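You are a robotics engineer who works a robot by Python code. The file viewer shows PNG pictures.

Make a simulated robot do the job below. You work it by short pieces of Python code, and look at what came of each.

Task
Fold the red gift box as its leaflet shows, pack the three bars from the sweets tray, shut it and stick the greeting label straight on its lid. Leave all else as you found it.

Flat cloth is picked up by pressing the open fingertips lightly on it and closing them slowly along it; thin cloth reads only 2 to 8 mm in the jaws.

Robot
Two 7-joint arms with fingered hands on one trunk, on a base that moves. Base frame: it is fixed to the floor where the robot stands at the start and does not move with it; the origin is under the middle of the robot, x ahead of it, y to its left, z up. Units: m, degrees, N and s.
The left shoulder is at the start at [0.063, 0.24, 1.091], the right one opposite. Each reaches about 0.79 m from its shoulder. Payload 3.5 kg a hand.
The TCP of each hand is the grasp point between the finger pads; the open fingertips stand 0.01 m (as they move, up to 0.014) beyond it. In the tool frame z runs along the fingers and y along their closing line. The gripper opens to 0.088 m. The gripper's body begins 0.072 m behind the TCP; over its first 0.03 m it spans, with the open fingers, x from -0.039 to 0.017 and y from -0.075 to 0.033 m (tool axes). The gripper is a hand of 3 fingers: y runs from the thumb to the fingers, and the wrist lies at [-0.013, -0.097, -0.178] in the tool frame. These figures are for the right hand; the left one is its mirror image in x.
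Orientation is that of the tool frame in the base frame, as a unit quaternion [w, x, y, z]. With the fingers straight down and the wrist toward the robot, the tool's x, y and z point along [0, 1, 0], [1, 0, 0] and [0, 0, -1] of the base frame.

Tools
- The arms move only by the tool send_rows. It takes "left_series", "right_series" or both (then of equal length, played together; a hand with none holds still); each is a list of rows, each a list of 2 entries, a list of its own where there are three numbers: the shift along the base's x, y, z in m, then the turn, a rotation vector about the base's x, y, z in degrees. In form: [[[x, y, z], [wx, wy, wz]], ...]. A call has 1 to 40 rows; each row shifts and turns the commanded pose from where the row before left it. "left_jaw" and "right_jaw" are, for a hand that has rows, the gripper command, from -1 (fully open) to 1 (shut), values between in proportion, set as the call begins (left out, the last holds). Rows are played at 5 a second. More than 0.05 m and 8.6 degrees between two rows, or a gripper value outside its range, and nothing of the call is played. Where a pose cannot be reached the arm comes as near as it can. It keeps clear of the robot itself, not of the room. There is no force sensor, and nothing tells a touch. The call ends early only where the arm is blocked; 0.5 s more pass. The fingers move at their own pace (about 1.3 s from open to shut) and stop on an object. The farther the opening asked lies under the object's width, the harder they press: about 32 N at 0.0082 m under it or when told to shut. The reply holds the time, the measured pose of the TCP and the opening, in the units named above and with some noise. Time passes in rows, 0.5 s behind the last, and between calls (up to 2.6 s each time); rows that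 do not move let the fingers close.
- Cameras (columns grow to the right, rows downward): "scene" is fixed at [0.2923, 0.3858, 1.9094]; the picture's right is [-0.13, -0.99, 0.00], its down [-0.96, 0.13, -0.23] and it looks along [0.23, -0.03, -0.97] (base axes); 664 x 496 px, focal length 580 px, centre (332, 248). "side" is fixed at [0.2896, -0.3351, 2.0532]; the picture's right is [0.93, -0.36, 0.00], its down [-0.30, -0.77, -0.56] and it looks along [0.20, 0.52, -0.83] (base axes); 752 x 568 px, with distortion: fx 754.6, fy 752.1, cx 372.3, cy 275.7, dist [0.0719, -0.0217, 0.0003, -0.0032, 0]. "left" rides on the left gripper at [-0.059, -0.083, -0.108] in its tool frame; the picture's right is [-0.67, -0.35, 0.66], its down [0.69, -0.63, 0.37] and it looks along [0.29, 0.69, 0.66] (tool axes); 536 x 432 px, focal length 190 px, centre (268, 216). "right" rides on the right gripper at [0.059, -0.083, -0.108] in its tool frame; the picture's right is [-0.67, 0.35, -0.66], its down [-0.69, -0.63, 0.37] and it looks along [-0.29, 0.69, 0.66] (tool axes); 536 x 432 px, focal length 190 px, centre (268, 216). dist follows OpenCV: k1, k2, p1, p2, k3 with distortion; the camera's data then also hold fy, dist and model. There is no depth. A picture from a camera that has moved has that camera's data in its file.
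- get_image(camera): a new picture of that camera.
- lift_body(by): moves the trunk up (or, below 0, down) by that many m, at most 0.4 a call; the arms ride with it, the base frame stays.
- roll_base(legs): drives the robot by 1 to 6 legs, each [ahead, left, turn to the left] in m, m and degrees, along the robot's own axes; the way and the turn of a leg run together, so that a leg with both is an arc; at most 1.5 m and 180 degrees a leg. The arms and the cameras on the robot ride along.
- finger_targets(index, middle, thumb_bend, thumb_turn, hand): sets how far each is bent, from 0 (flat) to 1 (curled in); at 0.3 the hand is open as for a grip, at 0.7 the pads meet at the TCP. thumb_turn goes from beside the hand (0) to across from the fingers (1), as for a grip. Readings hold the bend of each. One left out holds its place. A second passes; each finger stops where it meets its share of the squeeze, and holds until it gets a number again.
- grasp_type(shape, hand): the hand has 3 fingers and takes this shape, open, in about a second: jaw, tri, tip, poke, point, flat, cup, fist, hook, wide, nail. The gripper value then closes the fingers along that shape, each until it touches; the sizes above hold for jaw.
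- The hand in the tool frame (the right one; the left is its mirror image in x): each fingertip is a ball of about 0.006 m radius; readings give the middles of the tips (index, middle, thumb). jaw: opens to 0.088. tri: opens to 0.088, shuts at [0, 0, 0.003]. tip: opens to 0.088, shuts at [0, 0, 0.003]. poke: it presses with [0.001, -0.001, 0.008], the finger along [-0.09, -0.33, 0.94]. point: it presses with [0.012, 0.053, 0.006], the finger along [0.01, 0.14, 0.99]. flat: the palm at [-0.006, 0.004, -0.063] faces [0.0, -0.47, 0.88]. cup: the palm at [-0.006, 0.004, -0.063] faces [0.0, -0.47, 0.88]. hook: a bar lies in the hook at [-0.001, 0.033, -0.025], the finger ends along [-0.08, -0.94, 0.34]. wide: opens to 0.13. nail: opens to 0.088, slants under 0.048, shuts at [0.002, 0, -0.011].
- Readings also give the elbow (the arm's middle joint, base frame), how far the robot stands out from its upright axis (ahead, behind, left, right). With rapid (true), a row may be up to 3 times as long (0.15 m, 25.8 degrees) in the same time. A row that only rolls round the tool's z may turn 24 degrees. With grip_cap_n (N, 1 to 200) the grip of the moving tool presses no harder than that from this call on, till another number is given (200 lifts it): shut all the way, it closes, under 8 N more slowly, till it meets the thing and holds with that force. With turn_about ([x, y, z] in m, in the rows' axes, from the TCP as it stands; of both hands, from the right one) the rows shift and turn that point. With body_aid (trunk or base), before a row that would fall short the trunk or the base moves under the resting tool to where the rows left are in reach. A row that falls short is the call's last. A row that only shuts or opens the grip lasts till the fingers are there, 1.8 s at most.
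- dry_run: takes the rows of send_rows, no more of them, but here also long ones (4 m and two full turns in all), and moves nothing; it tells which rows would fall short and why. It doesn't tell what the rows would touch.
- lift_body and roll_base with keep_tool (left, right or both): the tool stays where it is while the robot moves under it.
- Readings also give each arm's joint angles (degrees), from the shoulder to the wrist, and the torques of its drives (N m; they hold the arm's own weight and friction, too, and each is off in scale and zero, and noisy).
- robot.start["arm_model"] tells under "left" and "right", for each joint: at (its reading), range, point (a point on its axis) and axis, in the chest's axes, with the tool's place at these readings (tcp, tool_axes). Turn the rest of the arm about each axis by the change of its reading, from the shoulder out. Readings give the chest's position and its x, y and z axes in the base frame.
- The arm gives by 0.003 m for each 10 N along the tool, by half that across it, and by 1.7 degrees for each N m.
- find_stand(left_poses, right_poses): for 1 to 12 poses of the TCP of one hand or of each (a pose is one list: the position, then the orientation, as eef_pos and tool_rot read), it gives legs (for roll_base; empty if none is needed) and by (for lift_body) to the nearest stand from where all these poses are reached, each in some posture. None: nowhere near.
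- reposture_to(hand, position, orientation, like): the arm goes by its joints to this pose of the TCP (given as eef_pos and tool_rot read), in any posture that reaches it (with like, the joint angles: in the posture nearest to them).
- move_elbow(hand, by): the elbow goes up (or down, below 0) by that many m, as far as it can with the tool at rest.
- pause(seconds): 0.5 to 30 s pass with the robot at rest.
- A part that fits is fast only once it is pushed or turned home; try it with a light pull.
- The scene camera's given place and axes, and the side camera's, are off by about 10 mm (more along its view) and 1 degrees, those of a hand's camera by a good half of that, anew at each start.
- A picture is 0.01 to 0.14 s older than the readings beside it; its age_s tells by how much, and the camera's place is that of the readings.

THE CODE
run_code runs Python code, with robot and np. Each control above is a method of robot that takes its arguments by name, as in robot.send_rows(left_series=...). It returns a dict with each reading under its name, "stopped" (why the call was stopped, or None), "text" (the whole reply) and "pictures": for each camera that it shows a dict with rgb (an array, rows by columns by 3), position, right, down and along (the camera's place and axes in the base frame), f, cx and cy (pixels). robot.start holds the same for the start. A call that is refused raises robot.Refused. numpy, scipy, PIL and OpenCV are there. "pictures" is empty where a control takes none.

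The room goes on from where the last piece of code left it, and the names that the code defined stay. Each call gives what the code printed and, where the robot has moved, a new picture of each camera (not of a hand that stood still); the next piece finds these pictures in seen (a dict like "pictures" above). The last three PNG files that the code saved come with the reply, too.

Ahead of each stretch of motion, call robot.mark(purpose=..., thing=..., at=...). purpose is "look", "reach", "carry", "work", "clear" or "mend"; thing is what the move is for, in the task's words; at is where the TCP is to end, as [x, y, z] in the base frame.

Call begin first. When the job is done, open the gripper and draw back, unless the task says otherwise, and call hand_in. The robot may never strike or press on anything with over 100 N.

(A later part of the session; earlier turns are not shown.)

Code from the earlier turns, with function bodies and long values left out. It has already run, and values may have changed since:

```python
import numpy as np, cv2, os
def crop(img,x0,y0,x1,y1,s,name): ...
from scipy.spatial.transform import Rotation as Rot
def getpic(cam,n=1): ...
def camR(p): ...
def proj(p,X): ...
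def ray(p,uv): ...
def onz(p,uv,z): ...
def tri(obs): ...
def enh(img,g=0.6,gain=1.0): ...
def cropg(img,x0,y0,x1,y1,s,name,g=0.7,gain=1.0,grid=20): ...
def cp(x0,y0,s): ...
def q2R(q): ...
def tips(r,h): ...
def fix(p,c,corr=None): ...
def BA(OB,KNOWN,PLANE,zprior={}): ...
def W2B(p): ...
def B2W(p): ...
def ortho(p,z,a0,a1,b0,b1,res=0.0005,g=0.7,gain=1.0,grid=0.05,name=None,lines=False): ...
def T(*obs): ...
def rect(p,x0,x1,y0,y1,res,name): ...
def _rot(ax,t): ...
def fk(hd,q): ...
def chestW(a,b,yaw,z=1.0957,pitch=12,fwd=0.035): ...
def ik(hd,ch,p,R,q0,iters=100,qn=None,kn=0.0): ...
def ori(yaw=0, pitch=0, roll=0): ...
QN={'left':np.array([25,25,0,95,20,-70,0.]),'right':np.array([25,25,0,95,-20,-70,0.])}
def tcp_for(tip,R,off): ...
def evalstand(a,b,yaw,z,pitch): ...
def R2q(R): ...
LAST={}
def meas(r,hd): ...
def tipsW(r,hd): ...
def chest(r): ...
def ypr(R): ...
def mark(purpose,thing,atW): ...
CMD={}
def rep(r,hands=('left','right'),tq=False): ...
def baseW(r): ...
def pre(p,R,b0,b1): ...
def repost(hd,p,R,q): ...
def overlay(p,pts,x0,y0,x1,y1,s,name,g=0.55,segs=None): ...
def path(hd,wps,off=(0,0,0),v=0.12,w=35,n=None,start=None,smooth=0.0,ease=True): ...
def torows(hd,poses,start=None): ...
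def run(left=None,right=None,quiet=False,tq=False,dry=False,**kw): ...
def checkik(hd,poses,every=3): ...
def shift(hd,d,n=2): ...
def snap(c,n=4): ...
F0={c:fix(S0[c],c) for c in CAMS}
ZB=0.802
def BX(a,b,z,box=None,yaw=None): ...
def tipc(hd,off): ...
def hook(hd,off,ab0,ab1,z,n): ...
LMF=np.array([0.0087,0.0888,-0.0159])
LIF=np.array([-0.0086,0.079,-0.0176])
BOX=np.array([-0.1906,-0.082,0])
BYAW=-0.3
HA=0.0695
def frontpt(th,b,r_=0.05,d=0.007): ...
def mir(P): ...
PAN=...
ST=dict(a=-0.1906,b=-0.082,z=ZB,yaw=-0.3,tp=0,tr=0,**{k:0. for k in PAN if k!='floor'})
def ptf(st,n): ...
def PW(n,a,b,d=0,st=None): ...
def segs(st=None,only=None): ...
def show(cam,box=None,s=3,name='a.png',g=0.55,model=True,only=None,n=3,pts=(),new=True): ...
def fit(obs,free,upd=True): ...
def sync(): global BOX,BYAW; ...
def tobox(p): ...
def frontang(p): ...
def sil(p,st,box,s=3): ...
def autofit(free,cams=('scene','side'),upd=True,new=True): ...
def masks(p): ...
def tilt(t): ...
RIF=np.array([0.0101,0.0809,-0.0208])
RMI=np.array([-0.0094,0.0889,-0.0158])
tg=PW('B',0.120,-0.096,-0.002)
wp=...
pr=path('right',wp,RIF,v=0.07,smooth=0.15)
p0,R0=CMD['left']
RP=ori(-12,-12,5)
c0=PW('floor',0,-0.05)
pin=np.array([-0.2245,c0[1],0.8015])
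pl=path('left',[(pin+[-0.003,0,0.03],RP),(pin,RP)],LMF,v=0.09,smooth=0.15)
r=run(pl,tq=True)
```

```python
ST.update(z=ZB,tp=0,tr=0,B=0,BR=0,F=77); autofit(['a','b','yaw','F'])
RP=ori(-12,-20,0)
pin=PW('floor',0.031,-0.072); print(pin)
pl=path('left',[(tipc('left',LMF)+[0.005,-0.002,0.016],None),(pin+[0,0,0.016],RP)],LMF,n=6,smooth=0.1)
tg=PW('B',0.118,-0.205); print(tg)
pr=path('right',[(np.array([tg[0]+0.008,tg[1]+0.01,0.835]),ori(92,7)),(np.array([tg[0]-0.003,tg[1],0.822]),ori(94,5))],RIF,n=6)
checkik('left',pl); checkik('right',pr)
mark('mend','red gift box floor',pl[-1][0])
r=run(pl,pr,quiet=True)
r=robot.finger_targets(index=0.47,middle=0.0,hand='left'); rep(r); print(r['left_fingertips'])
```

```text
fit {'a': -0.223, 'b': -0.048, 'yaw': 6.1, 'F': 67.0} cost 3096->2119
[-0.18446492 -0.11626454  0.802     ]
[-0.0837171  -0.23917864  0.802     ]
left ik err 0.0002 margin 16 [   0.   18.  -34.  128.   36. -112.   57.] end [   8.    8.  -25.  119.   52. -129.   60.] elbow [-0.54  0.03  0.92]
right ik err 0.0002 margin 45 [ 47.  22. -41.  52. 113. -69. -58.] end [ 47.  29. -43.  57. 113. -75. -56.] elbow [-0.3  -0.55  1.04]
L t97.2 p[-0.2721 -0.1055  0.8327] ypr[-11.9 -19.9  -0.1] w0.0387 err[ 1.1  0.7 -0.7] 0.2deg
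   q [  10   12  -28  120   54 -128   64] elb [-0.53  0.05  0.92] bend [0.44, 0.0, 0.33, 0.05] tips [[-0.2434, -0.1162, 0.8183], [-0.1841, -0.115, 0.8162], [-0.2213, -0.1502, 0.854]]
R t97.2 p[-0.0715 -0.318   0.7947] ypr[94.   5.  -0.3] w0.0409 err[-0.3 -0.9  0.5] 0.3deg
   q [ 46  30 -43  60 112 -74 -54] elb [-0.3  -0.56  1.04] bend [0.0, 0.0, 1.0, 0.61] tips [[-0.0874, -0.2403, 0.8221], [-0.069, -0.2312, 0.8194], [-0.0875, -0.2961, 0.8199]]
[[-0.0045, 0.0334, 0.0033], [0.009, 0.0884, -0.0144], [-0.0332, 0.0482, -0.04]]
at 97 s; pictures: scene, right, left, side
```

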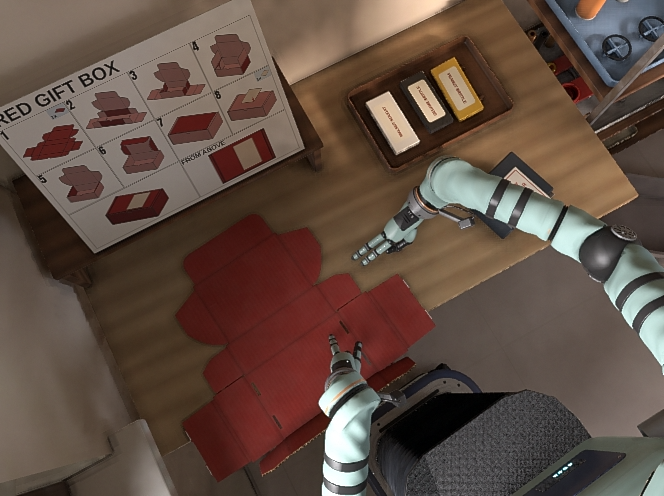

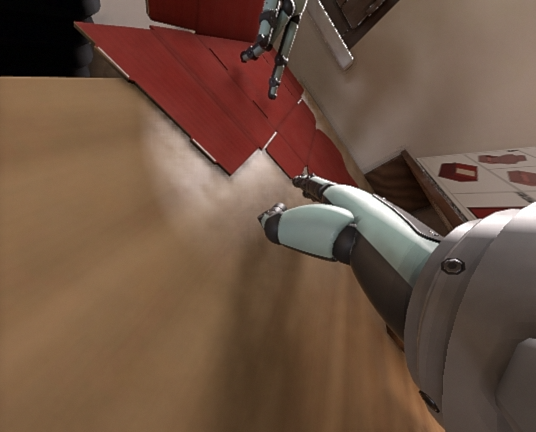

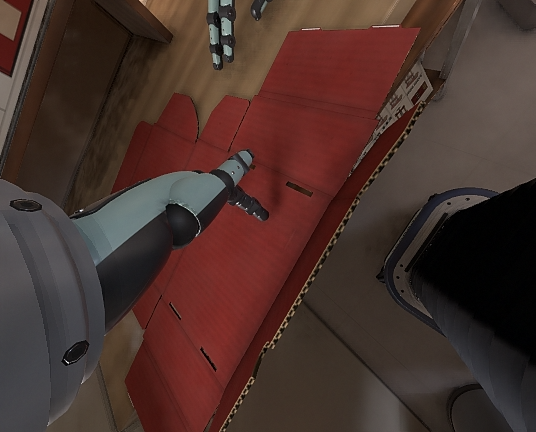

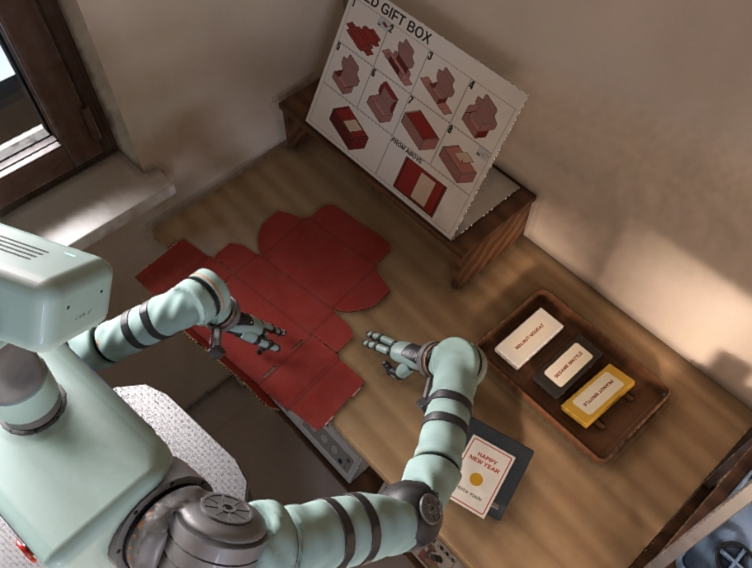

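```python
PIV=np.array([-0.2245,0,0.80])
pf,Rf=CMD['left'][0]+np.array([-0.003,0,-0.0135]),CMD['left'][1]
def rock(t,extra=0):
    Rt=Rot.from_euler('y',-t,degrees=True).as_matrix(); d=pf-PIV+[0,0,-extra]; d[1]=0
    return np.array([PIV[0],pf[1],PIV[2]])+Rt@d,Rt@Rf
pl=[(pf+[0,0,0.006],Rf),(pf,Rf)]+[rock(t,0.001) for t in [2,6,10,14,17,18]]
checkik('left',pl)
mark('work','red gift box',pl[-1][0])
r=run(pl,tq=True); print(r['left_fingertips'])
ST.update(tp=16,z=0.803); autofit(['a','b','z','yaw','tp','tr','B'])
show('right',(60,0,400,260),2.5,'a.png');
```

```text
left ik err 0.0001 margin 20 [  2.  24. -40. 124.  24. -92.  58.] end [  2.  24. -40. 124.  24. -92.  58.] elbow [-0.58  0.1   0.93]
L t99.3 p[-0.2787 -0.1076  0.8073] ypr[-11.3  -1.1   3.7] w0.0409 err[ 0.9 -1.3  5.3] 1.2deg
   q [  2  24 -40 125  23 -92  58] elb [-0.58  0.1   0.93] bend [0.47, 0.04, 0.33, 0.05] tips [[-0.2495, -0.1168, 0.802], [-0.1934, -0.1164, 0.8179], [-0.2376, -0.1522, 0.8441]]
   tq [-0.25, 3.67, 0.71, -0.37, 0.24, -0.82, -0.2]
[[-0.0036, 0.0305, 0.0045], [0.0088, 0.0851, -0.0118], [-0.0332, 0.0482, -0.04]]
fit {'a': -0.2235, 'b': -0.0485, 'z': 0.802, 'yaw': 6.4, 'tp': 15.2, 'tr': -1.3, 'B': -1.0} cost 3554->2844
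at 99 s; pictures: scene, left, side, a.png
```

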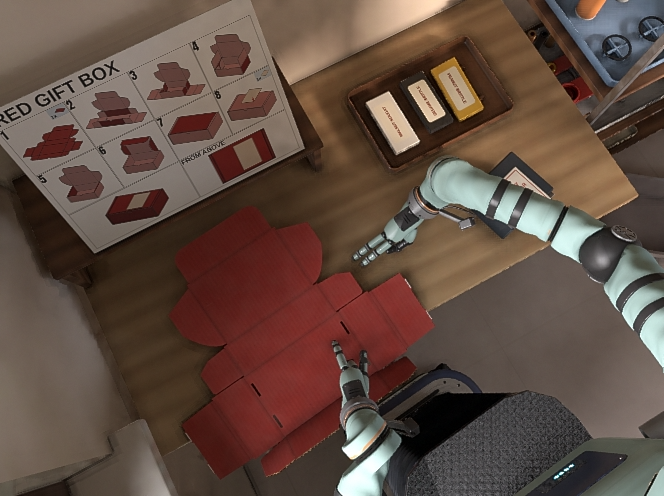

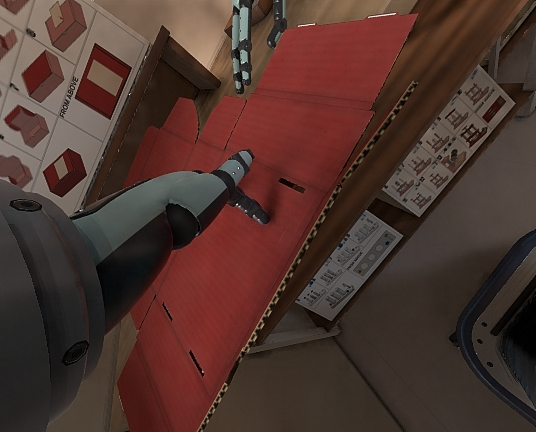

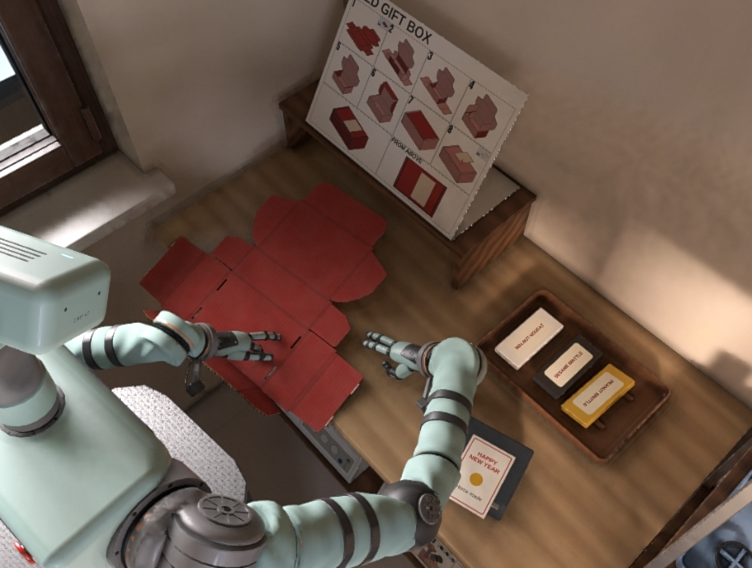

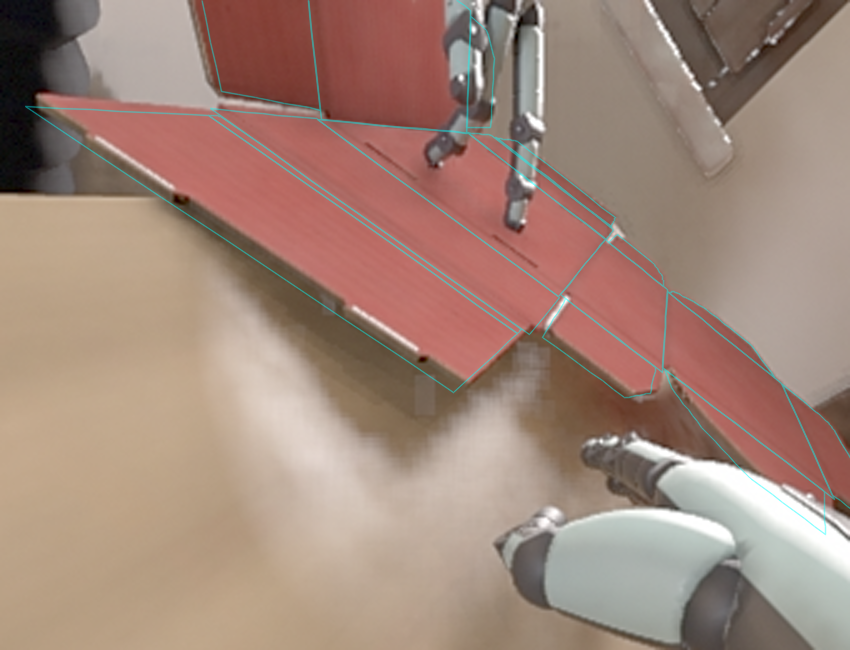

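```python
tg=PW('B',0.116,-0.092,-0.002); print(tg)
def backpt(th,b,r_=0.052,d=0.008):
    t=np.radians(th); return BX(HA+r_*np.cos(t)+d*np.sin(t),b,ZB+r_*np.sin(t)-d*np.cos(t))
t0=tipc('right',RIF)
wp=[(t0*0.55+tg*0.45+[0,0,-0.006],ori(95,9)),(np.array([tg[0],tg[1],0.826]),ori(96,13))]
print(wp[0][0],backpt(36,-0.092))
pr=path('right',wp,RIF,v=0.07,smooth=0.15); checkik('right',pr)
mark('reach','red gift box back wall',pr[-1][0])
r=run(right=pr)
pl=[rock(t,e) for t,e in [(16,0.001),(12,0.0015),(8,0.002),(4,0.0025),(0,0.003),(-3,0.003),(-4,0.003)]]
pr=path('right',[(backpt(38,-0.092),ori(96,13))],RIF,n=7)
checkik('left',pl)
mark('work','red gift box back wall',pr[-1][0])
r=run(pl,pr,tq=True); print(r['left_fingertips'],r['right_fingertips'])
ST.update(tp=0,tr=0,z=0.802,B=42,BR=10); autofit(['a','b','yaw','tp','B','BR','lid'])
show('right',(60,0,400,260),2.5,'a.png'); show('side',s=3,name='b.png');
```

```text
[-0.10182578 -0.12737152  0.83188026]
[-0.093516   -0.18886544  0.82044612] [-0.09762988 -0.12685621  0.8260927 ]
right ik err 0.0002 margin 36 [ 51.  13. -42.  44. 113. -69. -63.] end [ 51.  13. -42.  44. 113. -69. -63.] elbow [-0.29 -0.47  1.03]
R t102.2 p[-0.0858 -0.1997  0.7886] ypr[95.8 12.8  0.1] w0.0393 err[-1.8  0.3  1.1] 0.3deg
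   q [ 49  14 -42  48 111 -70 -61] elb [-0.29 -0.48  1.02] bend [0.0, 0.0, 1.0, 0.6] tips [[-0.1023, -0.1281, 0.824], [-0.0854, -0.117, 0.8248], [-0.102, -0.1819, 0.8168]]
left ik err 0.0001 margin 20 [  3.  23. -39. 124.  28. -96.  57.] end [  10.   10.  -26.  116.   57. -130.   63.] elbow [-0.53  0.04  0.92]
L t104.9 p[-0.2737 -0.1047  0.8232] ypr[-11.6 -22.5  -0.7] w0.0406 err[1.2 1.6 2.7] 1.5deg
   q [  11   14  -29  117   58 -127   67] elb [-0.52  0.06  0.93] bend [0.47, 0.0, 0.34, 0.06] tips [[-0.2493, -0.1152, 0.8083], [-0.1755, -0.1268, 0.8131], [-0.2217, -0.149, 0.8421]]
   tq [3.43, 0.39, -0.33, 0.75, 0.25, -0.09, -0.09]
R t104.9 p[-0.0807 -0.2007  0.788 ] ypr[95.9 12.8  0.1] w0.0403 err[-0.  -1.1 -1.2] 0.2deg
   q [ 50  14 -41  46 112 -70 -62] elb [-0.29 -0.48  1.03] bend [0.03, 0.0, 1.0, 0.58] tips [[-0.0914, -0.1289, 0.8252], [-0.0805, -0.118, 0.8242], [-0.0969, -0.183, 0.8162]]
   tq [9.78, 1.73, 2.37, 1.92, 0.32, 0.33, 0.06]
[[-0.0052, 0.0297, 0.0039], [-0.0018, 0.0968, -0.0291], [-0.0332, 0.0482, -0.04]] [[0.0032, 0.079, -0.0202], [-0.0087, 0.0882, -0.0171], [0.0143, 0.0251, -0.0232]]
fit {'a': -0.2632, 'b': -0.0335, 'yaw': 24.0, 'tp': -2.9, 'B': 6.0, 'BR': 32.0, 'lid': 1.5} cost 26961->3102
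at 105 s; pictures: scene, right, left, side, a.png, b.png
```

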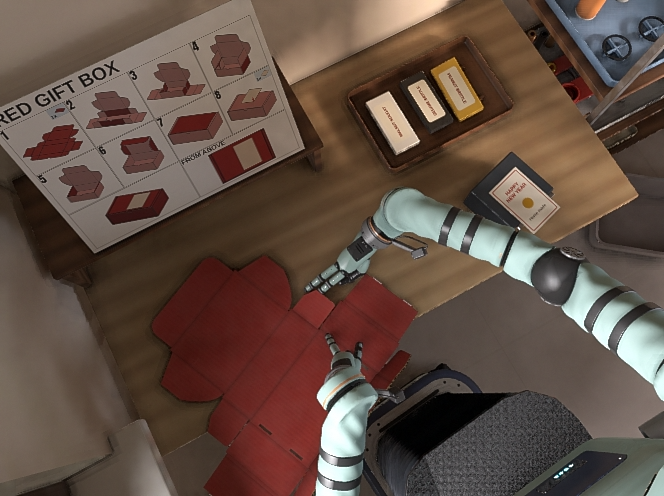

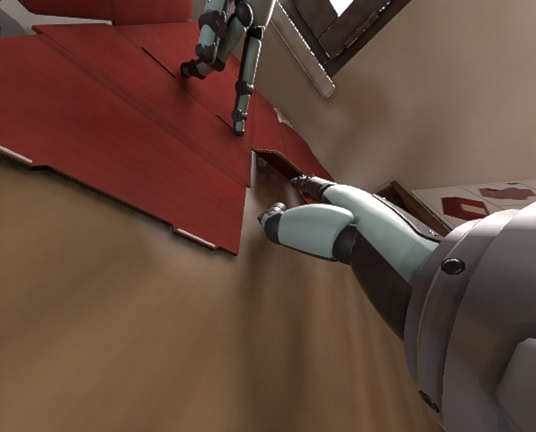

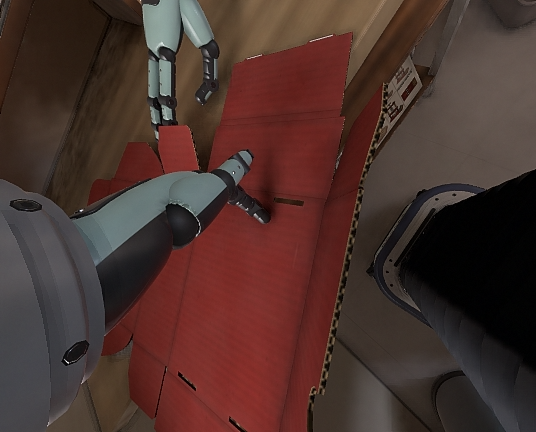

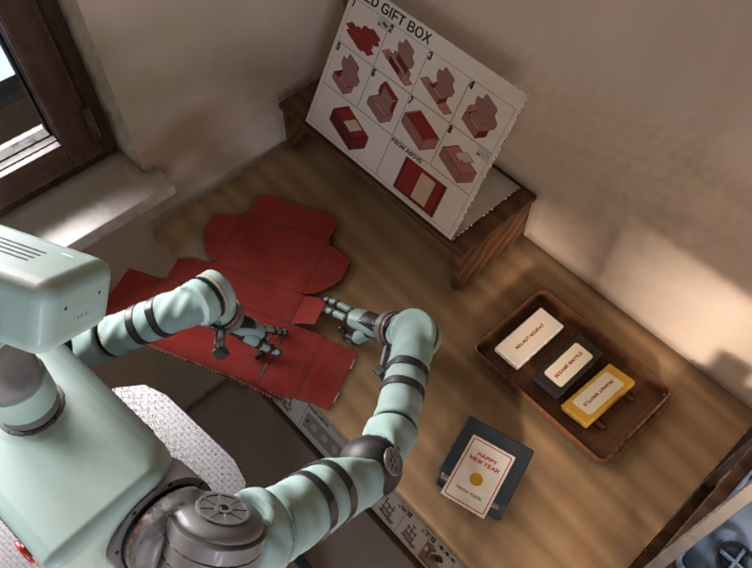

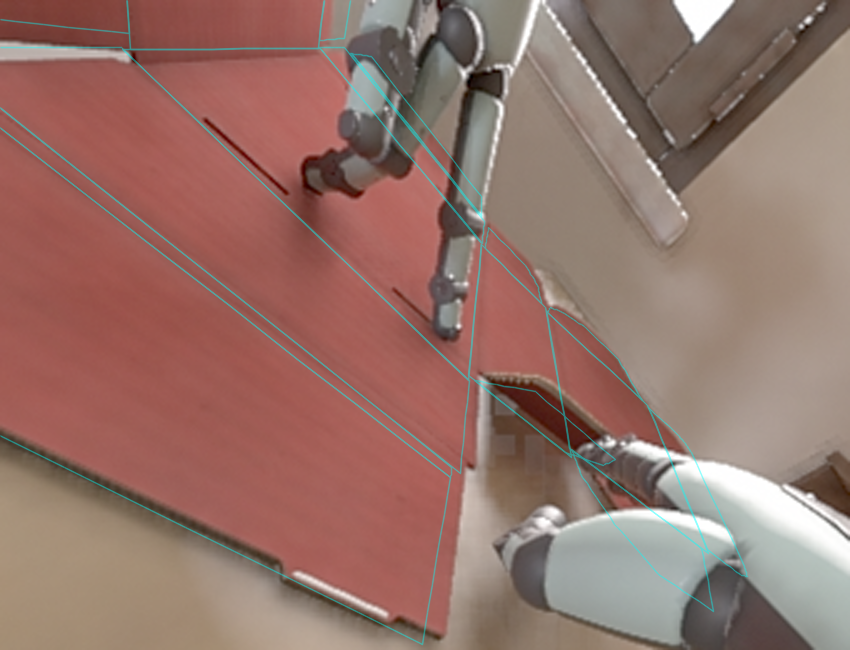

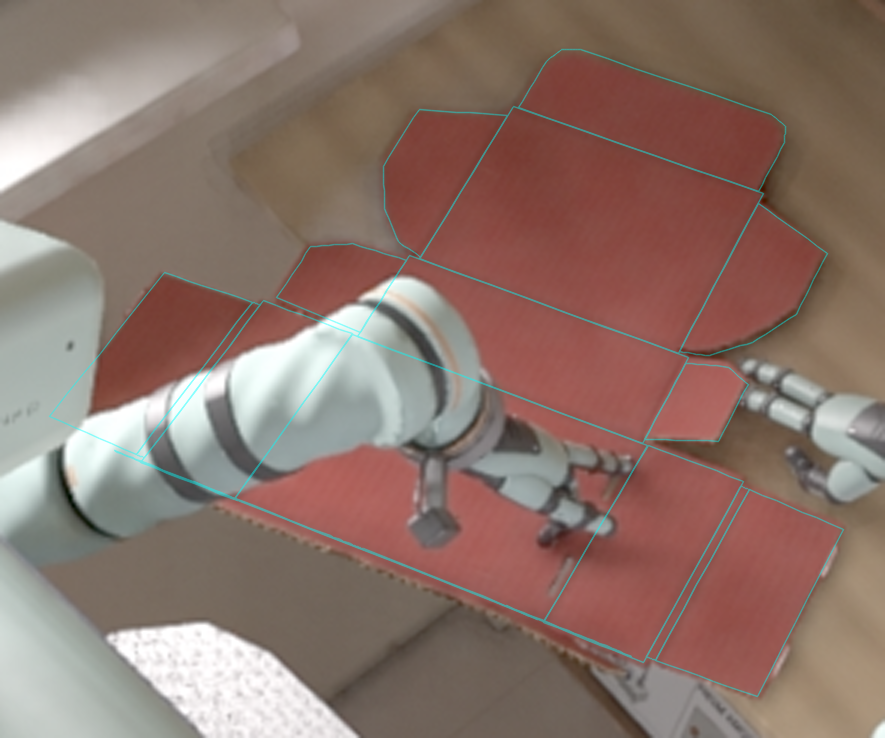

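```python
ST.update(tp=0,B=0,lid=0,F=75); autofit(['a','b','yaw','F','BR'])
def com(st=None):
    tot=0; c=np.zeros(3)
    for n,(_,_,_,P_) in PAN.items():
        P_=np.array(P_); x,y=P_[:,0],P_[:,1]; x1,y1=np.roll(x,-1),np.roll(y,-1); cr=x*y1-x1*y; A=cr.sum()/2
        c+=abs(A)*PW(n,((x+x1)*cr).sum()/6/A,((y+y1)*cr).sum()/6/A,0,st); tot+=abs(A)
    return c/tot
print('com',com())
st2=dict(ST,a=-0.155,b=-0.19,yaw=62,BR=0)
for n,ab in [('T',(.335,.08)),('T',(.335,-.08)),('DL',(.246,.157)),('IR',(.063,-.25)),('IR',(-.063,-.25)),('IL',(.063,.25)),('IL',(-.063,.25)),('BL',(.075,.17)),('BL',(.119,.17)),('B',(.12,.09)),('FR',(-.119,-.17)),('F',(-.11,-.07))]: print(n,ab,np.round(PW(n,*ab,0,st2),3))
print('pinch now',PW('F',-.11,-.07))
for stand in [(-0.596,-0.24,5.5),(-0.68,-0.30,5.5),(-0.70,-0.33,10)]:
    ch=chestW(*stand,1.219,4,-0.006); print(stand)
    for hd,tip,R,off in [('left',PW('BL',.11,.175,-.02,st2),ori(-28,36),LIF),('left',PW('B',.12,.085,0.005,st2),ori(-28,36),LIF),('left',PW('floor',.07,.03,.05,st2),ori(-70,0),LIF),('right',PW('floor',0,0,0,st2),ori(60,0),[0,0,0]),('right',PW('F',-.11,-.07),ori(24,10),[0,0,0])]:
        q,e,pts=ik(hd,ch,tcp_for(tip,R,off),R,QN[hd]+[0,10,-25,0,0,0,0],qn=QN[hd]+[0,10,-25,0,0,0,0],kn=0.1,iters=60)
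        print(' ',hd[0],np.round(tip,2),np.round(q).astype(int),'e%.3f'%e,'elb',np.round(pts[3],2),'wr',np.round(pts[5],2))
```

```text
fit {'a': -0.2617, 'b': -0.0325, 'yaw': 24.2, 'F': 65.5, 'BR': 29.5} cost 2661->2079
com [-0.19531451 -0.00250756  0.80637276]
T (0.335, 0.08) [-0.068  0.143  0.802]
T (0.335, -0.08) [0.073 0.068 0.802]
DL (0.246, 0.157) [-0.178  0.101  0.802]
IR (0.063, -0.25) [ 0.095 -0.252  0.802]
IR (-0.063, -0.25) [ 0.036 -0.363  0.802]
IL (0.063, 0.25) [-0.346 -0.017  0.802]
IL (-0.063, 0.25) [-0.405 -0.128  0.802]
BL (0.075, 0.17) [-0.27  -0.044  0.802]
BL (0.119, 0.17) [-0.249 -0.005  0.802]
B (0.12, 0.09) [-0.178 -0.042  0.802]
FR (-0.119, -0.17) [-0.047 -0.349  0.847]
F (-0.11, -0.07) [-0.134 -0.299  0.839]
pinch now [-0.31172356 -0.13174456  0.83885343]
(-0.596, -0.24, 5.5)
  l [-0.26 -0.01  0.78] [-12  45 -36  92  14  22   3] e0.000 elb [-0.66  0.2   1.  ] wr [-0.46  0.12  0.81]
  l [-0.17 -0.04  0.81] [  0  41 -37  92  21  10   5] e0.000 elb [-0.6   0.18  0.98] wr [-0.37  0.09  0.83]
  l [-0.15 -0.11  0.85] [ 26  34 -24  93  92 -87 -23] e0.000 elb [-0.46  0.16  0.99] wr [-0.19  0.06  1.01]
  r [-0.16 -0.19  0.8 ] [ 23   2 -26  89  48 -82   1] e0.000 elb [-0.42 -0.45  0.94] wr [-0.19 -0.28  0.98]
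  r [-0.31 -0.13  0.84] [-14 -13 -51 111 -17 -74  41] e0.000 elb [-0.62 -0.39  0.94] wr [-0.42 -0.19  1.  ]
(-0.68, -0.3, 5.5)
  l [-0.26 -0.01  0.78] [  5  49 -43  77  13  29  14] e0.000 elb [-0.66  0.16  1.01] wr [-0.46  0.12  0.81]
  l [-0.17 -0.04  0.81] [ 18  46 -48  73  18  20  18] e0.000 elb [-0.6   0.14  1.  ] wr [-0.37  0.09  0.83]
  l [-0.15 -0.11  0.85] [ 38  25  -9  64  93 -97 -39] e0.000 elb [-0.48  0.06  1.01] wr [-0.19  0.06  1.01]
  r [-0.16 -0.19  0.8 ] [ 43  -9 -13  55  41 -70 -12] e0.000 elb [-0.43 -0.44  1.  ] wr [-0.19 -0.28  0.98]
  r [-0.31 -0.13  0.84] [  6 -21 -42  90 -13 -74  46] e0.004 elb [-0.61 -0.41  0.94] wr [-0.42 -0.2   1.  ]
(-0.7, -0.33, 10)
  l [-0.26 -0.01  0.78] [ 17  48 -52  67   8  34  21] e0.000 elb [-0.66  0.13  1.01] wr [-0.46  0.12  0.81]
  l [-0.17 -0.04  0.81] [ 30  43 -57  61  12  28  26] e0.000 elb [-0.59  0.11  1.01] wr [-0.37  0.09  0.83]
  l [-0.15 -0.11  0.85] [ 50  18  -1  42  85 -99 -52] e0.000 elb [-0.47  0.01  1.05] wr [-0.19  0.06  1.01]
  r [-0.16 -0.19  0.8 ] [ 47  -8  -9  48  39 -66 -12] e0.000 elb [-0.43 -0.44  1.01] wr [-0.19 -0.28  0.98]
  r [-0.31 -0.13  0.84] [ 14 -21 -38  85 -13 -75  52] e0.007 elb [-0.59 -0.43  0.95] wr [-0.42 -0.2   0.99]
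at 105 s; pictures: none, as the robot has not moved
```

```python
p0,R0=CMD['left']
pl=[CMD['left']]*2+path('left',[(p0+[0,0,0.012],R0),(p0+[0.005,0.01,0.09],ori(-14,-12)),(np.array([-0.19,0.07,0.935]),ori(-25,5))],n=11,smooth=0.2)
t0=tipc('right',RIF)
pr=path('right',[(t0+[0.012,-0.028,0.004],None),(t0+[0.005,-0.04,0.06],ori(85,5)),(np.array([-0.15,-0.15,0.945]),ori(45,5))],RIF,n=13,smooth=0.15)
checkik('left',pl); checkik('right',pr)
mark('mend','red gift box',pr[-1][0])
r=run(pl,pr,quiet=True)
r=robot.roll_base(legs=[[-0.09,-0.052,0]]); LAST['r']=r
r=robot.grasp_type(shape='jaw',hand='right')
for hd in CMD: CMD[hd]=meas(r,hd)
rep(r); print(baseW(r))
ST['BR']=5; autofit(['a','b','yaw','F','BR','B'])
```

```text
left ik err 0.0001 margin 11 [  12.   18.  -19.  133.   67. -132.   63.] end [  10.   30.    6.  120.   77. -100.   18.] elbow [-0.54  0.15  0.96]
right ik err 0.0002 margin 24 [ 39.  30. -52. 120.  51. -89.  62.] end [ 39.  30. -52. 120.  51. -89.  62.] elbow [-0.33 -0.57  1.01]
L t111.2 p[-0.2752  0.0082  0.9339] ypr[-25.3   5.1  -0.2] w0.0400 err[0. 0. 0.] 0.0deg
   q [   9   30    7  122   78 -101   19] elb [-0.62  0.09  0.96] bend [0.47, 0.0, 0.34, 0.06] tips [[-0.2486, -0.0097, 0.9323], [-0.1928, -0.0212, 0.9576], [-0.2491, -0.0407, 0.9782]]
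R t111.2 p[-0.2869 -0.2741  0.9193] ypr[44.7  4.8 -0. ] w0.0822 err[0. 0. 0.] 0.0deg
   q [ 39  31 -53 122  51 -90  64] elb [-0.42 -0.63  1.01] bend [0.3, 0.29, 0.32, 0.95] tips [[-0.2545, -0.2352, 0.922], [-0.2437, -0.2442, 0.921], [-0.3199, -0.3041, 0.9126]]
(np.float64(-0.6759828654526686), np.float64(-0.3078376081678107), np.float64(5.2125949973898855))
fit {'a': -0.2582, 'b': -0.0315, 'yaw': 21.3, 'F': 71.5, 'BR': 27.0, 'B': 0.0} cost 6740->1920
at 111 s; pictures: scene, right, left, side
```

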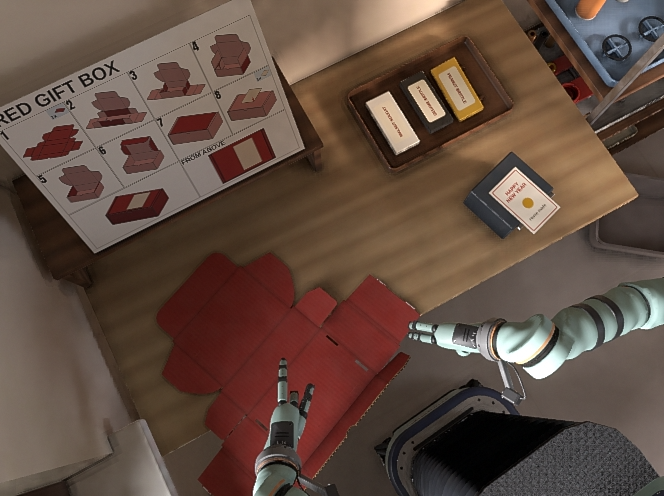

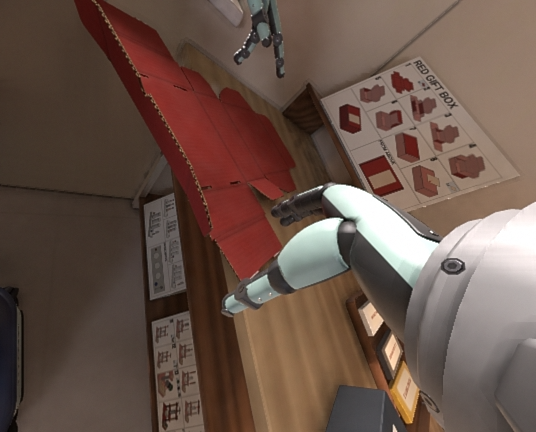

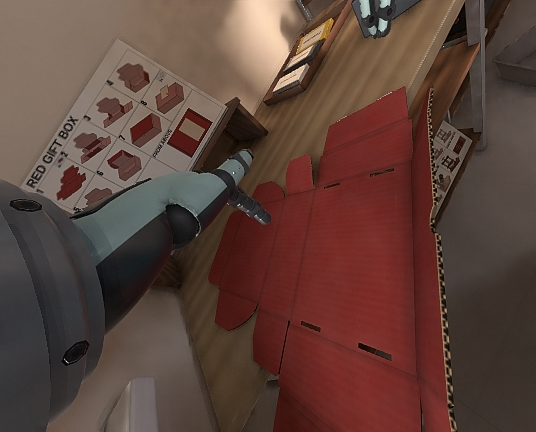

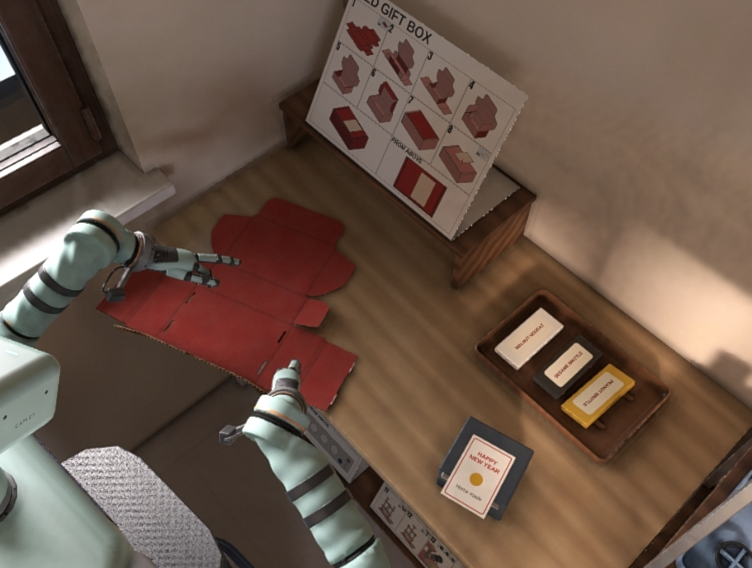

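```python
mark('mend','red gift box front wall',PW('F',-0.110,0.04))
r=robot.grasp_type(shape='jaw',hand='left'); LAST['r']=r
RL=ori(21,14)
g=PW('F',-0.108,0.04,-0.001); print(g)
pl=path('left',[(g+[-0.008,-0.003,0.055],RL),(g,RL)],n=10,smooth=0.15)
checkik('left',pl)
pr=path('right',[(np.array([-0.33,-0.36,0.92]),ori(35,15))],n=8)
r=run(pl,pr,left_jaw=0.1)
show('left',(150,60,450,432),2,'a.png',only=['F','floor'],pts=[g]);
```

```text
[-0.34979789 -0.02426035  0.83819316]
left ik err 0.0000 margin 5 [-13.   5.  -5. 139.  20. -89.  38.] end [-19.   4. -10. 130.   1. -71.  44.] elbow [-0.76 -0.06  0.93]
L t115.5 p[-0.3489 -0.0252  0.8389] ypr[20.9 13.8 -0. ] w0.0397 err[ 0.9 -1.   0.7] 0.2deg
   q [-17  13 -15 131   2 -75  56] elb [-0.76 -0.01  0.93] bend [0.52, 0.52, 0.52, 1.0] tips [[-0.3223, -0.0204, 0.8415], [-0.3285, -0.0086, 0.8424], [-0.3734, -0.0345, 0.8309]]
R t115.5 p[-0.329  -0.358   0.9197] ypr[35.2 14.9 -0.1] w0.0878 err[ 1.   2.  -0.3] 0.2deg
   q [ 19  45 -49 141  30 -82  69] elb [-0.51 -0.72  1.  ] bend [0.3, 0.3, 0.33, 0.97] tips [[-0.2917, -0.3258, 0.9312], [-0.2829, -0.3366, 0.9289], [-0.3684, -0.3861, 0.9059]]
at 116 s; pictures: scene, right, left, side, a.png
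```

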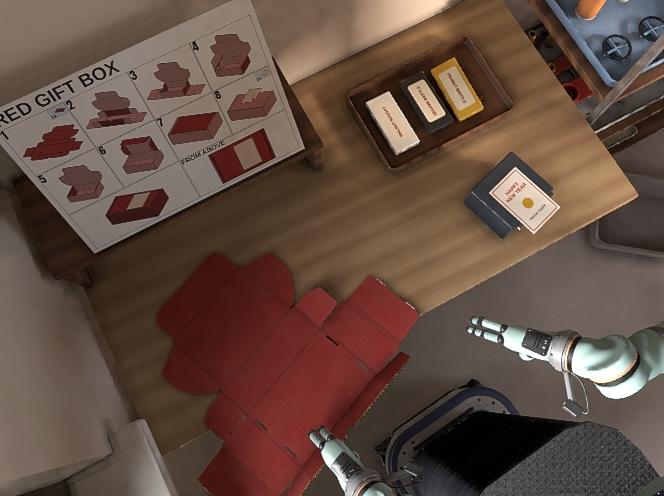

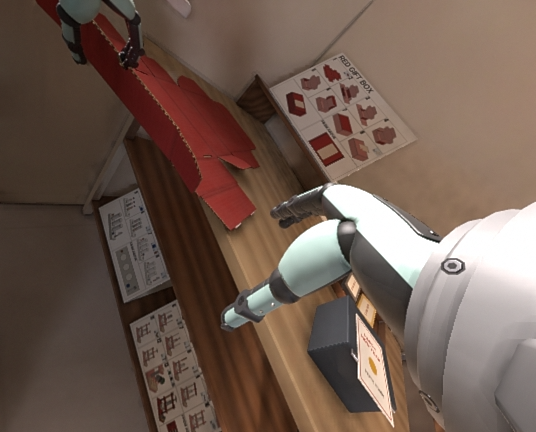

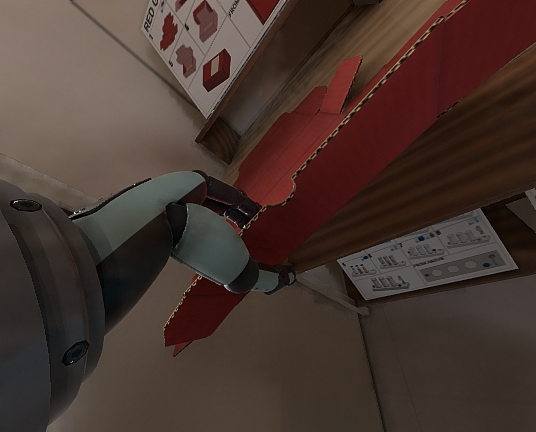

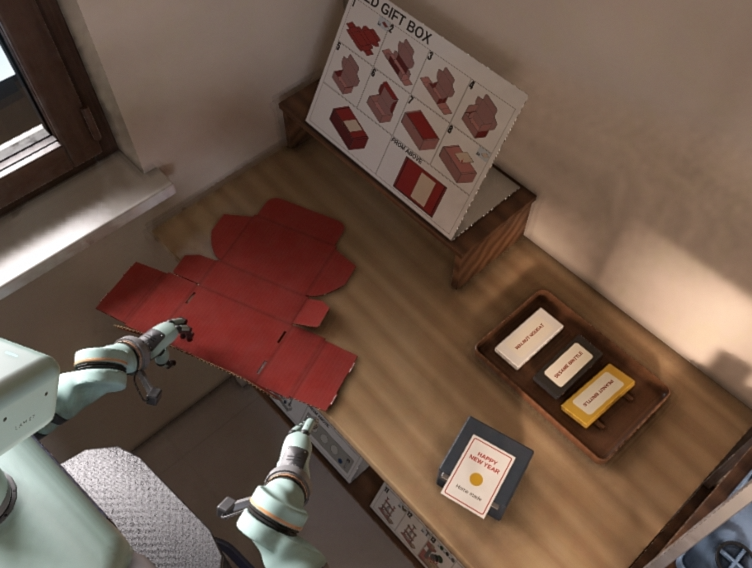

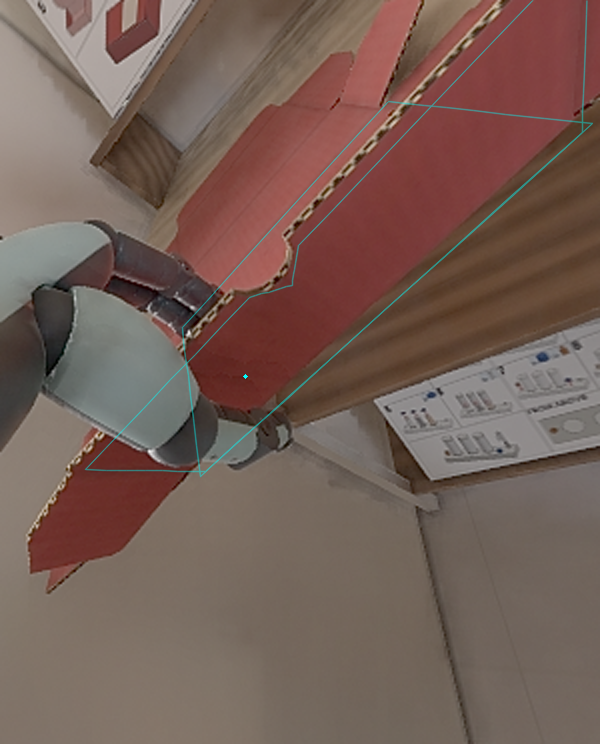

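```python
for z in (0.55,0.65,0.75): print(z,[np.round(B2W(onz(F0['side'],uv,z))[:2],2).tolist() for uv in [(115,446),(205,503),(221,558)]],[np.round(B2W(onz(F0['scene'],uv,z))[:2],2).tolist() for uv in [(520,432),(595,433),(655,490)]])
r=run(shift('left',Rot.from_euler('z',21,degrees=True).apply([0.003,0,0]),2),left_jaw=1.0,quiet=True)
r=run([CMD['left']],quiet=True)
p0,R0=CMD['left']; y0=ST['yaw']
C0_=PW('floor',0.07,0); rel=Rot.from_euler('z',-y0,degrees=True).apply(p0-C0_)
keys=np.array([[y0,C0_[0],C0_[1]],[0,-0.172,-0.04],[-35,-0.165,-0.10],[-62,-0.124,-0.142]])
pl=[]
N=22
for s_ in np.arange(1,N+1)/N:
    s2=0.6*s_+0.4*(3*s_**2-2*s_**3); y=y0+(-62-y0)*s2
    c=np.array([np.interp(-y,-keys[:,0],keys[:,1]),np.interp(-y,-keys[:,0],keys[:,2]),C0_[2]])
    lag=-5*min(1,s_*6)
    pl.append((c+Rot.from_euler('z',y,degrees=True).apply(rel)+[0,0,0.003*np.sin(np.pi*min(1,s_*1.2))],Rot.from_euler('z',y-y0+lag,degrees=True).as_matrix()@R0))
checkik('left',pl)
mark('carry','red gift box',pl[-1][0])
r=run(pl)
ST.update(a=-0.157,b=-0.08,yaw=-60); autofit(['a','b','yaw','F','BR'])
```

```text
0.55 [[-0.53, 0.04], [-0.47, -0.18], [-0.5, -0.29]] [[-0.56, -0.4], [-0.64, -0.55], [-0.8, -0.6]]
0.65 [[-0.53, -0.01], [-0.47, -0.22], [-0.51, -0.32]] [[-0.54, -0.38], [-0.61, -0.51], [-0.77, -0.56]]
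0.75 [[-0.53, -0.06], [-0.47, -0.26], [-0.51, -0.35]] [[-0.52, -0.35], [-0.59, -0.48], [-0.73, -0.52]]
left ik err 0.0002 margin 15 [-16.  17. -14. 129.   6. -73.  54.] end [ 45.  46. -43.  53. 138. -71. -67.] elbow [-0.47  0.13  1.08]
L t122.8 p[-0.1587  0.0083  0.8386] ypr[-67.4  14.2  -0. ] w0.0000 err[ 0.3 -0.7  0.4] 0.3deg
   q [ 43  46 -40  56 134 -72 -64] elb [-0.48  0.13  1.07] bend [0.7, 0.71, 0.69, 1.0] tips [[-0.1618, 0.0025, 0.8359], [-0.1488, 0.0109, 0.8357], [-0.1609, 0.0131, 0.8346]]
fit {'a': -0.152, 'b': -0.073, 'yaw': -58.8, 'F': 81.5, 'BR': 27.5} cost 7377->2716
at 123 s; pictures: scene, left, side
```

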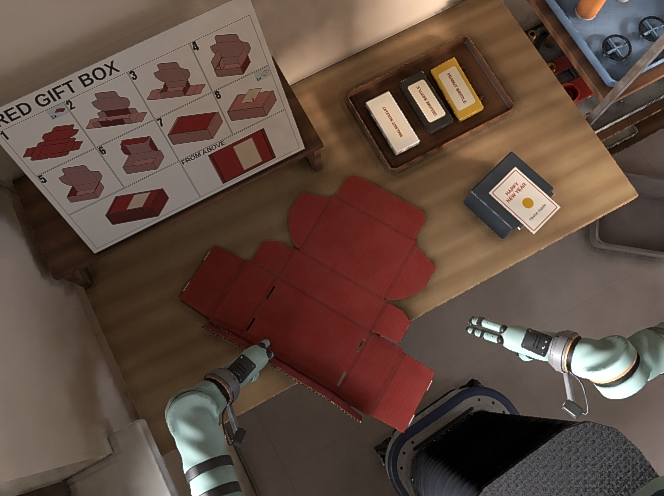

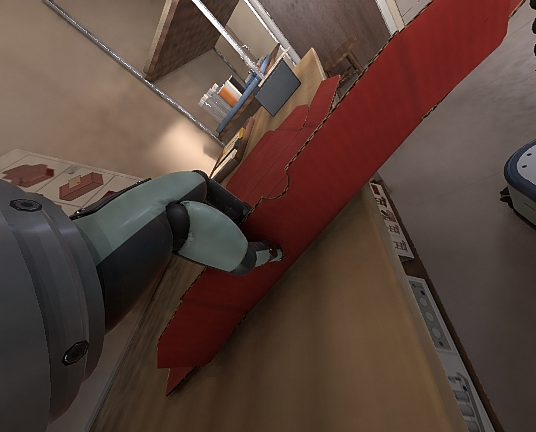

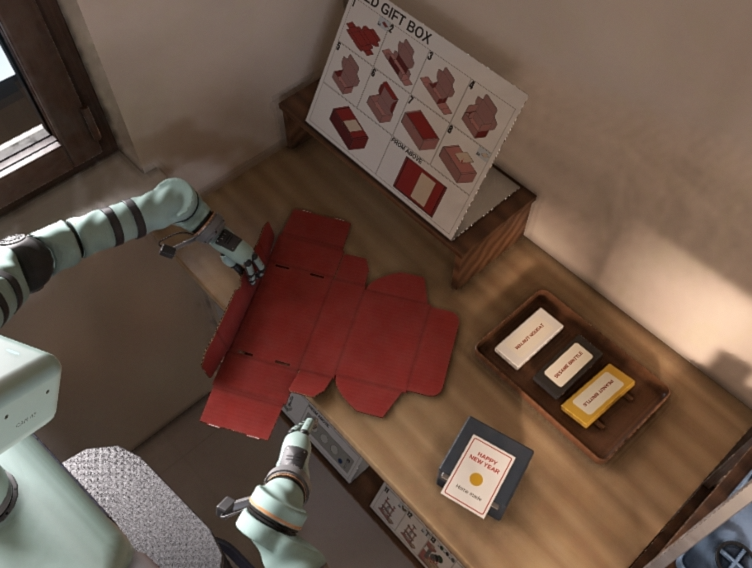

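```python
p0,R0=CMD['left']; y0=ST['yaw']
rel=Rot.from_euler('z',-y0,degrees=True).apply(p0-BOX)
pt=np.array([-0.181,-0.083,0])+Rot.from_euler('z',-68,degrees=True).apply(rel)
pl=path('left',[(pt,Rot.from_euler('z',-10,degrees=True).as_matrix()@R0)],n=6)
checkik('left',pl); mark('carry','red gift box',pt)
r=run(pl)
r=robot.finger_targets(index=0.0,middle=0.0,hand='right'); LAST['r']=r; print(r['right_fingertips'])
ST.update(a=-0.181,b=-0.083,yaw=-68); autofit(['a','b','yaw','F','BR'])
print(PW('BR',.134,-.105),PW('BR',.073,-.105),PW('BR',.098,-.155))
show('right',(40,20,330,330),2.5,'a.png');
```

```text
left ik err 0.0002 margin 26 [ 45.  44. -40.  52. 138. -82. -68.] end [ 45.  44. -40.  52. 138. -82. -68.] elbow [-0.47  0.12  1.07]
L t125.0 p[-1.732e-01 -4.000e-04  8.409e-01] ypr[-77.3  14.    0.3] w0.0000 err[1.6 0.6 2.7] 0.3deg
   q [ 44  45 -40  54 138 -82 -68] elb [-0.47  0.13  1.07] bend [0.7, 0.71, 0.69, 1.0] tips [[-0.1772, -0.0055, 0.8382], [-0.1626, -0.0007, 0.8382], [-0.1745, 0.0048, 0.8369]]
[[0.0097, 0.072, -0.0107], [-0.0094, 0.089, -0.0153], [-0.0002, -0.0503, 0.0009]]
fit {'a': -0.1835, 'b': -0.0823, 'yaw': -70.3, 'F': 80.5, 'BR': 27.5} cost 5605->1914
[-0.23725413 -0.24377862  0.802     ] [-0.25779188 -0.18633995  0.802     ] [-0.29113602 -0.22481252  0.82508743]
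at 126 s; pictures: scene, right, left, side, a.png
```

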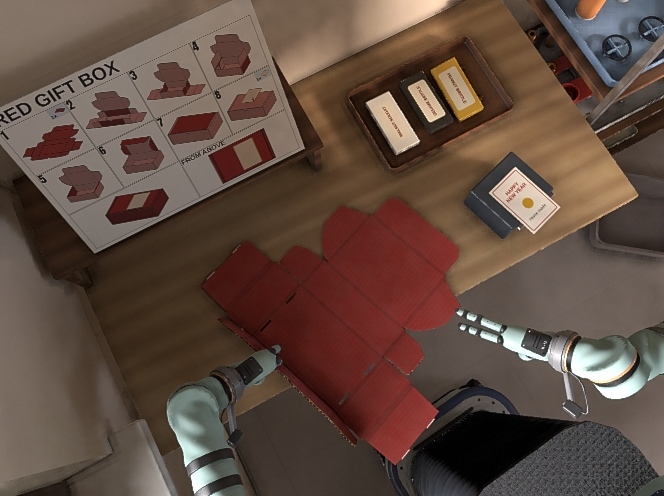

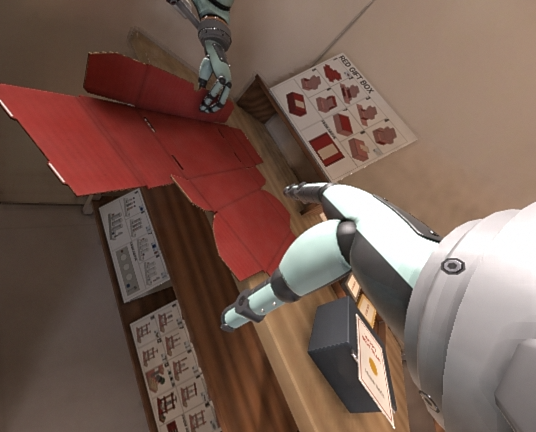

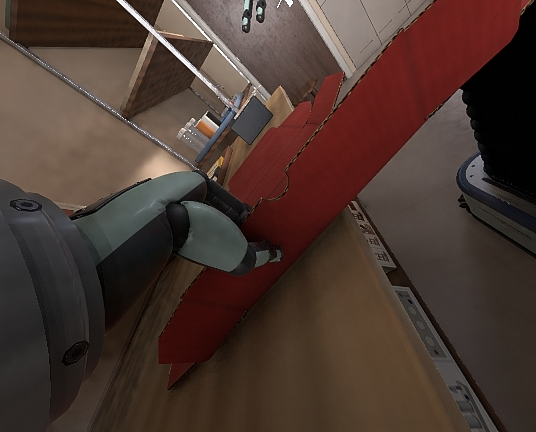

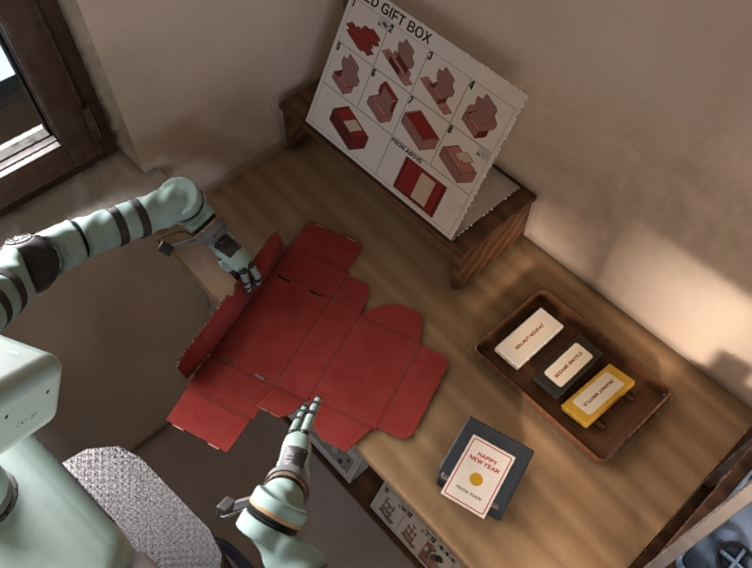

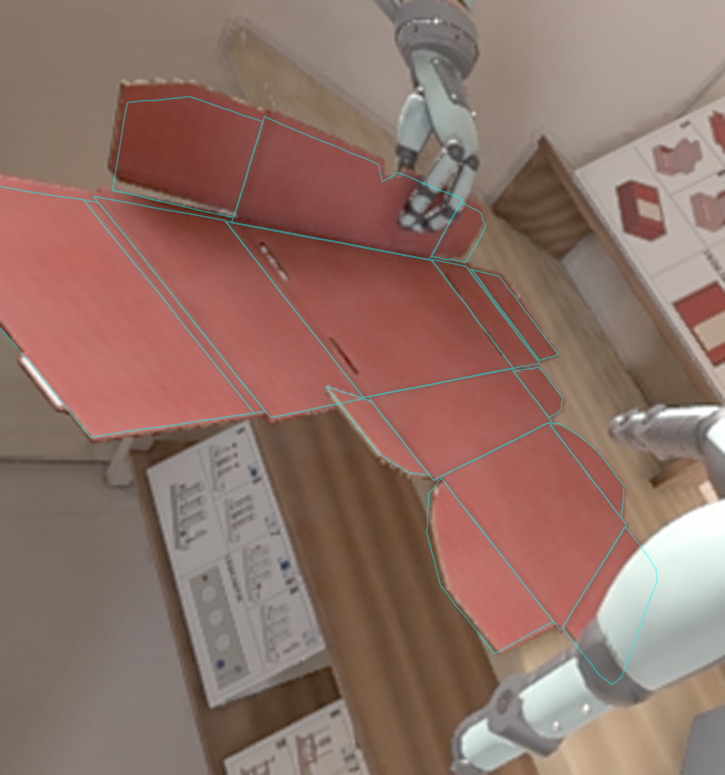

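```python
p0,R0=CMD['left']; RL=ori(-66,6)
gp=PW('floor',-0.02,0.03)
mark('reach','red gift box floor',gp+[0,0,0.011])
pl=[CMD['left']]*2+path('left',[(p0+Rot.from_euler('z',BYAW,degrees=True).apply([-0.008,0,0.05]),R0),(gp+[0,0,0.088],RL)],n=7,smooth=0.1)
def earpt(th,r_=0.05,d=0.005):
    t=np.radians(th); return BX(0.103,-0.105-r_*np.cos(t)+d*np.sin(t),ZB+r_*np.sin(t)+d*np.cos(t))
RR=ori(42,-3)
pr=path('right',[(earpt(30)+[0,0,0.02],RR)],RMI,n=9); checkik('right',pr)
r=run(pl,pr,left_jaw=0.45,quiet=True)
autofit(['a','b','yaw','F'])
gp=PW('floor',-0.02,0.03)
pl=[CMD['left']]*1+path('left',[(gp+[0,0,0.016],RL)],n=6)+path('left',[(gp+[0,0,0.0],RL)],n=4,start=(gp+[0,0,0.016],RL)); checkik('left',pl)
r=run(pl,left_jaw=1.0,tq=True)
mark('mend','red gift box back ear',earpt(-8)-RR@RMI)
pr=path('right',[(earpt(th),RR) for th in (30,15,0,-10)],RMI,v=0.06)
r=run(right=pr,tq=True); print(earpt(-10))
ST['BR']=-5; autofit(['a','b','yaw','F'])
show('right',(40,20,330,330),2.5,'a.png');
```

```text
right ik err 0.0000 margin 4 [ 20.  43. -50. 140.  31. -84.  69.] end [ 28.  26. -60. 121.  42. -95.  68.] elbow [-0.47 -0.63  0.97]
fit {'a': -0.1845, 'b': -0.081, 'yaw': -70.3, 'F': 80.5} cost 2371->2106
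left ik err 0.0002 margin 44 [ 49.  51. -49.  76. 120. -63. -39.] end [ 45.  42. -48.  61. 119. -61. -53.] elbow [-0.47  0.11  1.06]
L t132.4 p[-0.1639 -0.0518  0.811 ] ypr[-66.1   6.3  -0. ] w0.0000 err[-0.9  0.3  9. ] 0.3deg
   q [ 45  43 -49  63 119 -60 -52] elb [-0.47  0.12  1.07] bend [0.72, 0.72, 0.76, 1.0] tips [[-0.1694, -0.0514, 0.8096], [-0.155, -0.0481, 0.8103], [-0.1613, -0.0523, 0.8119]]
   tq [4.68, 5.0, -0.97, -0.36, -1.21, -0.52, -0.34]
R t134.8 p[-0.3682 -0.2826  0.7841] ypr[42.  -2.8 -0.3] w0.1179 err[ 0.5  0.6 -3. ] 0.4deg
   q [ 24  26 -64 114  32 -83  64] elb [-0.49 -0.63  0.96] bend [0.01, 0.0, 0.31, 1.0] tips [[-0.3151, -0.2208, 0.801], [-0.2927, -0.2279, 0.8003], [-0.4055, -0.3163, 0.7856]]
   tq [4.67, 0.47, 2.62, 2.74, -0.35, 0.27, 0.07]
[-0.29587451 -0.23020927  0.79824163]
fit {'a': -0.184, 'b': -0.0815, 'yaw': -70.2, 'F': 78.0} cost 2464->2208
at 135 s; pictures: scene, right, left, side, a.png
```

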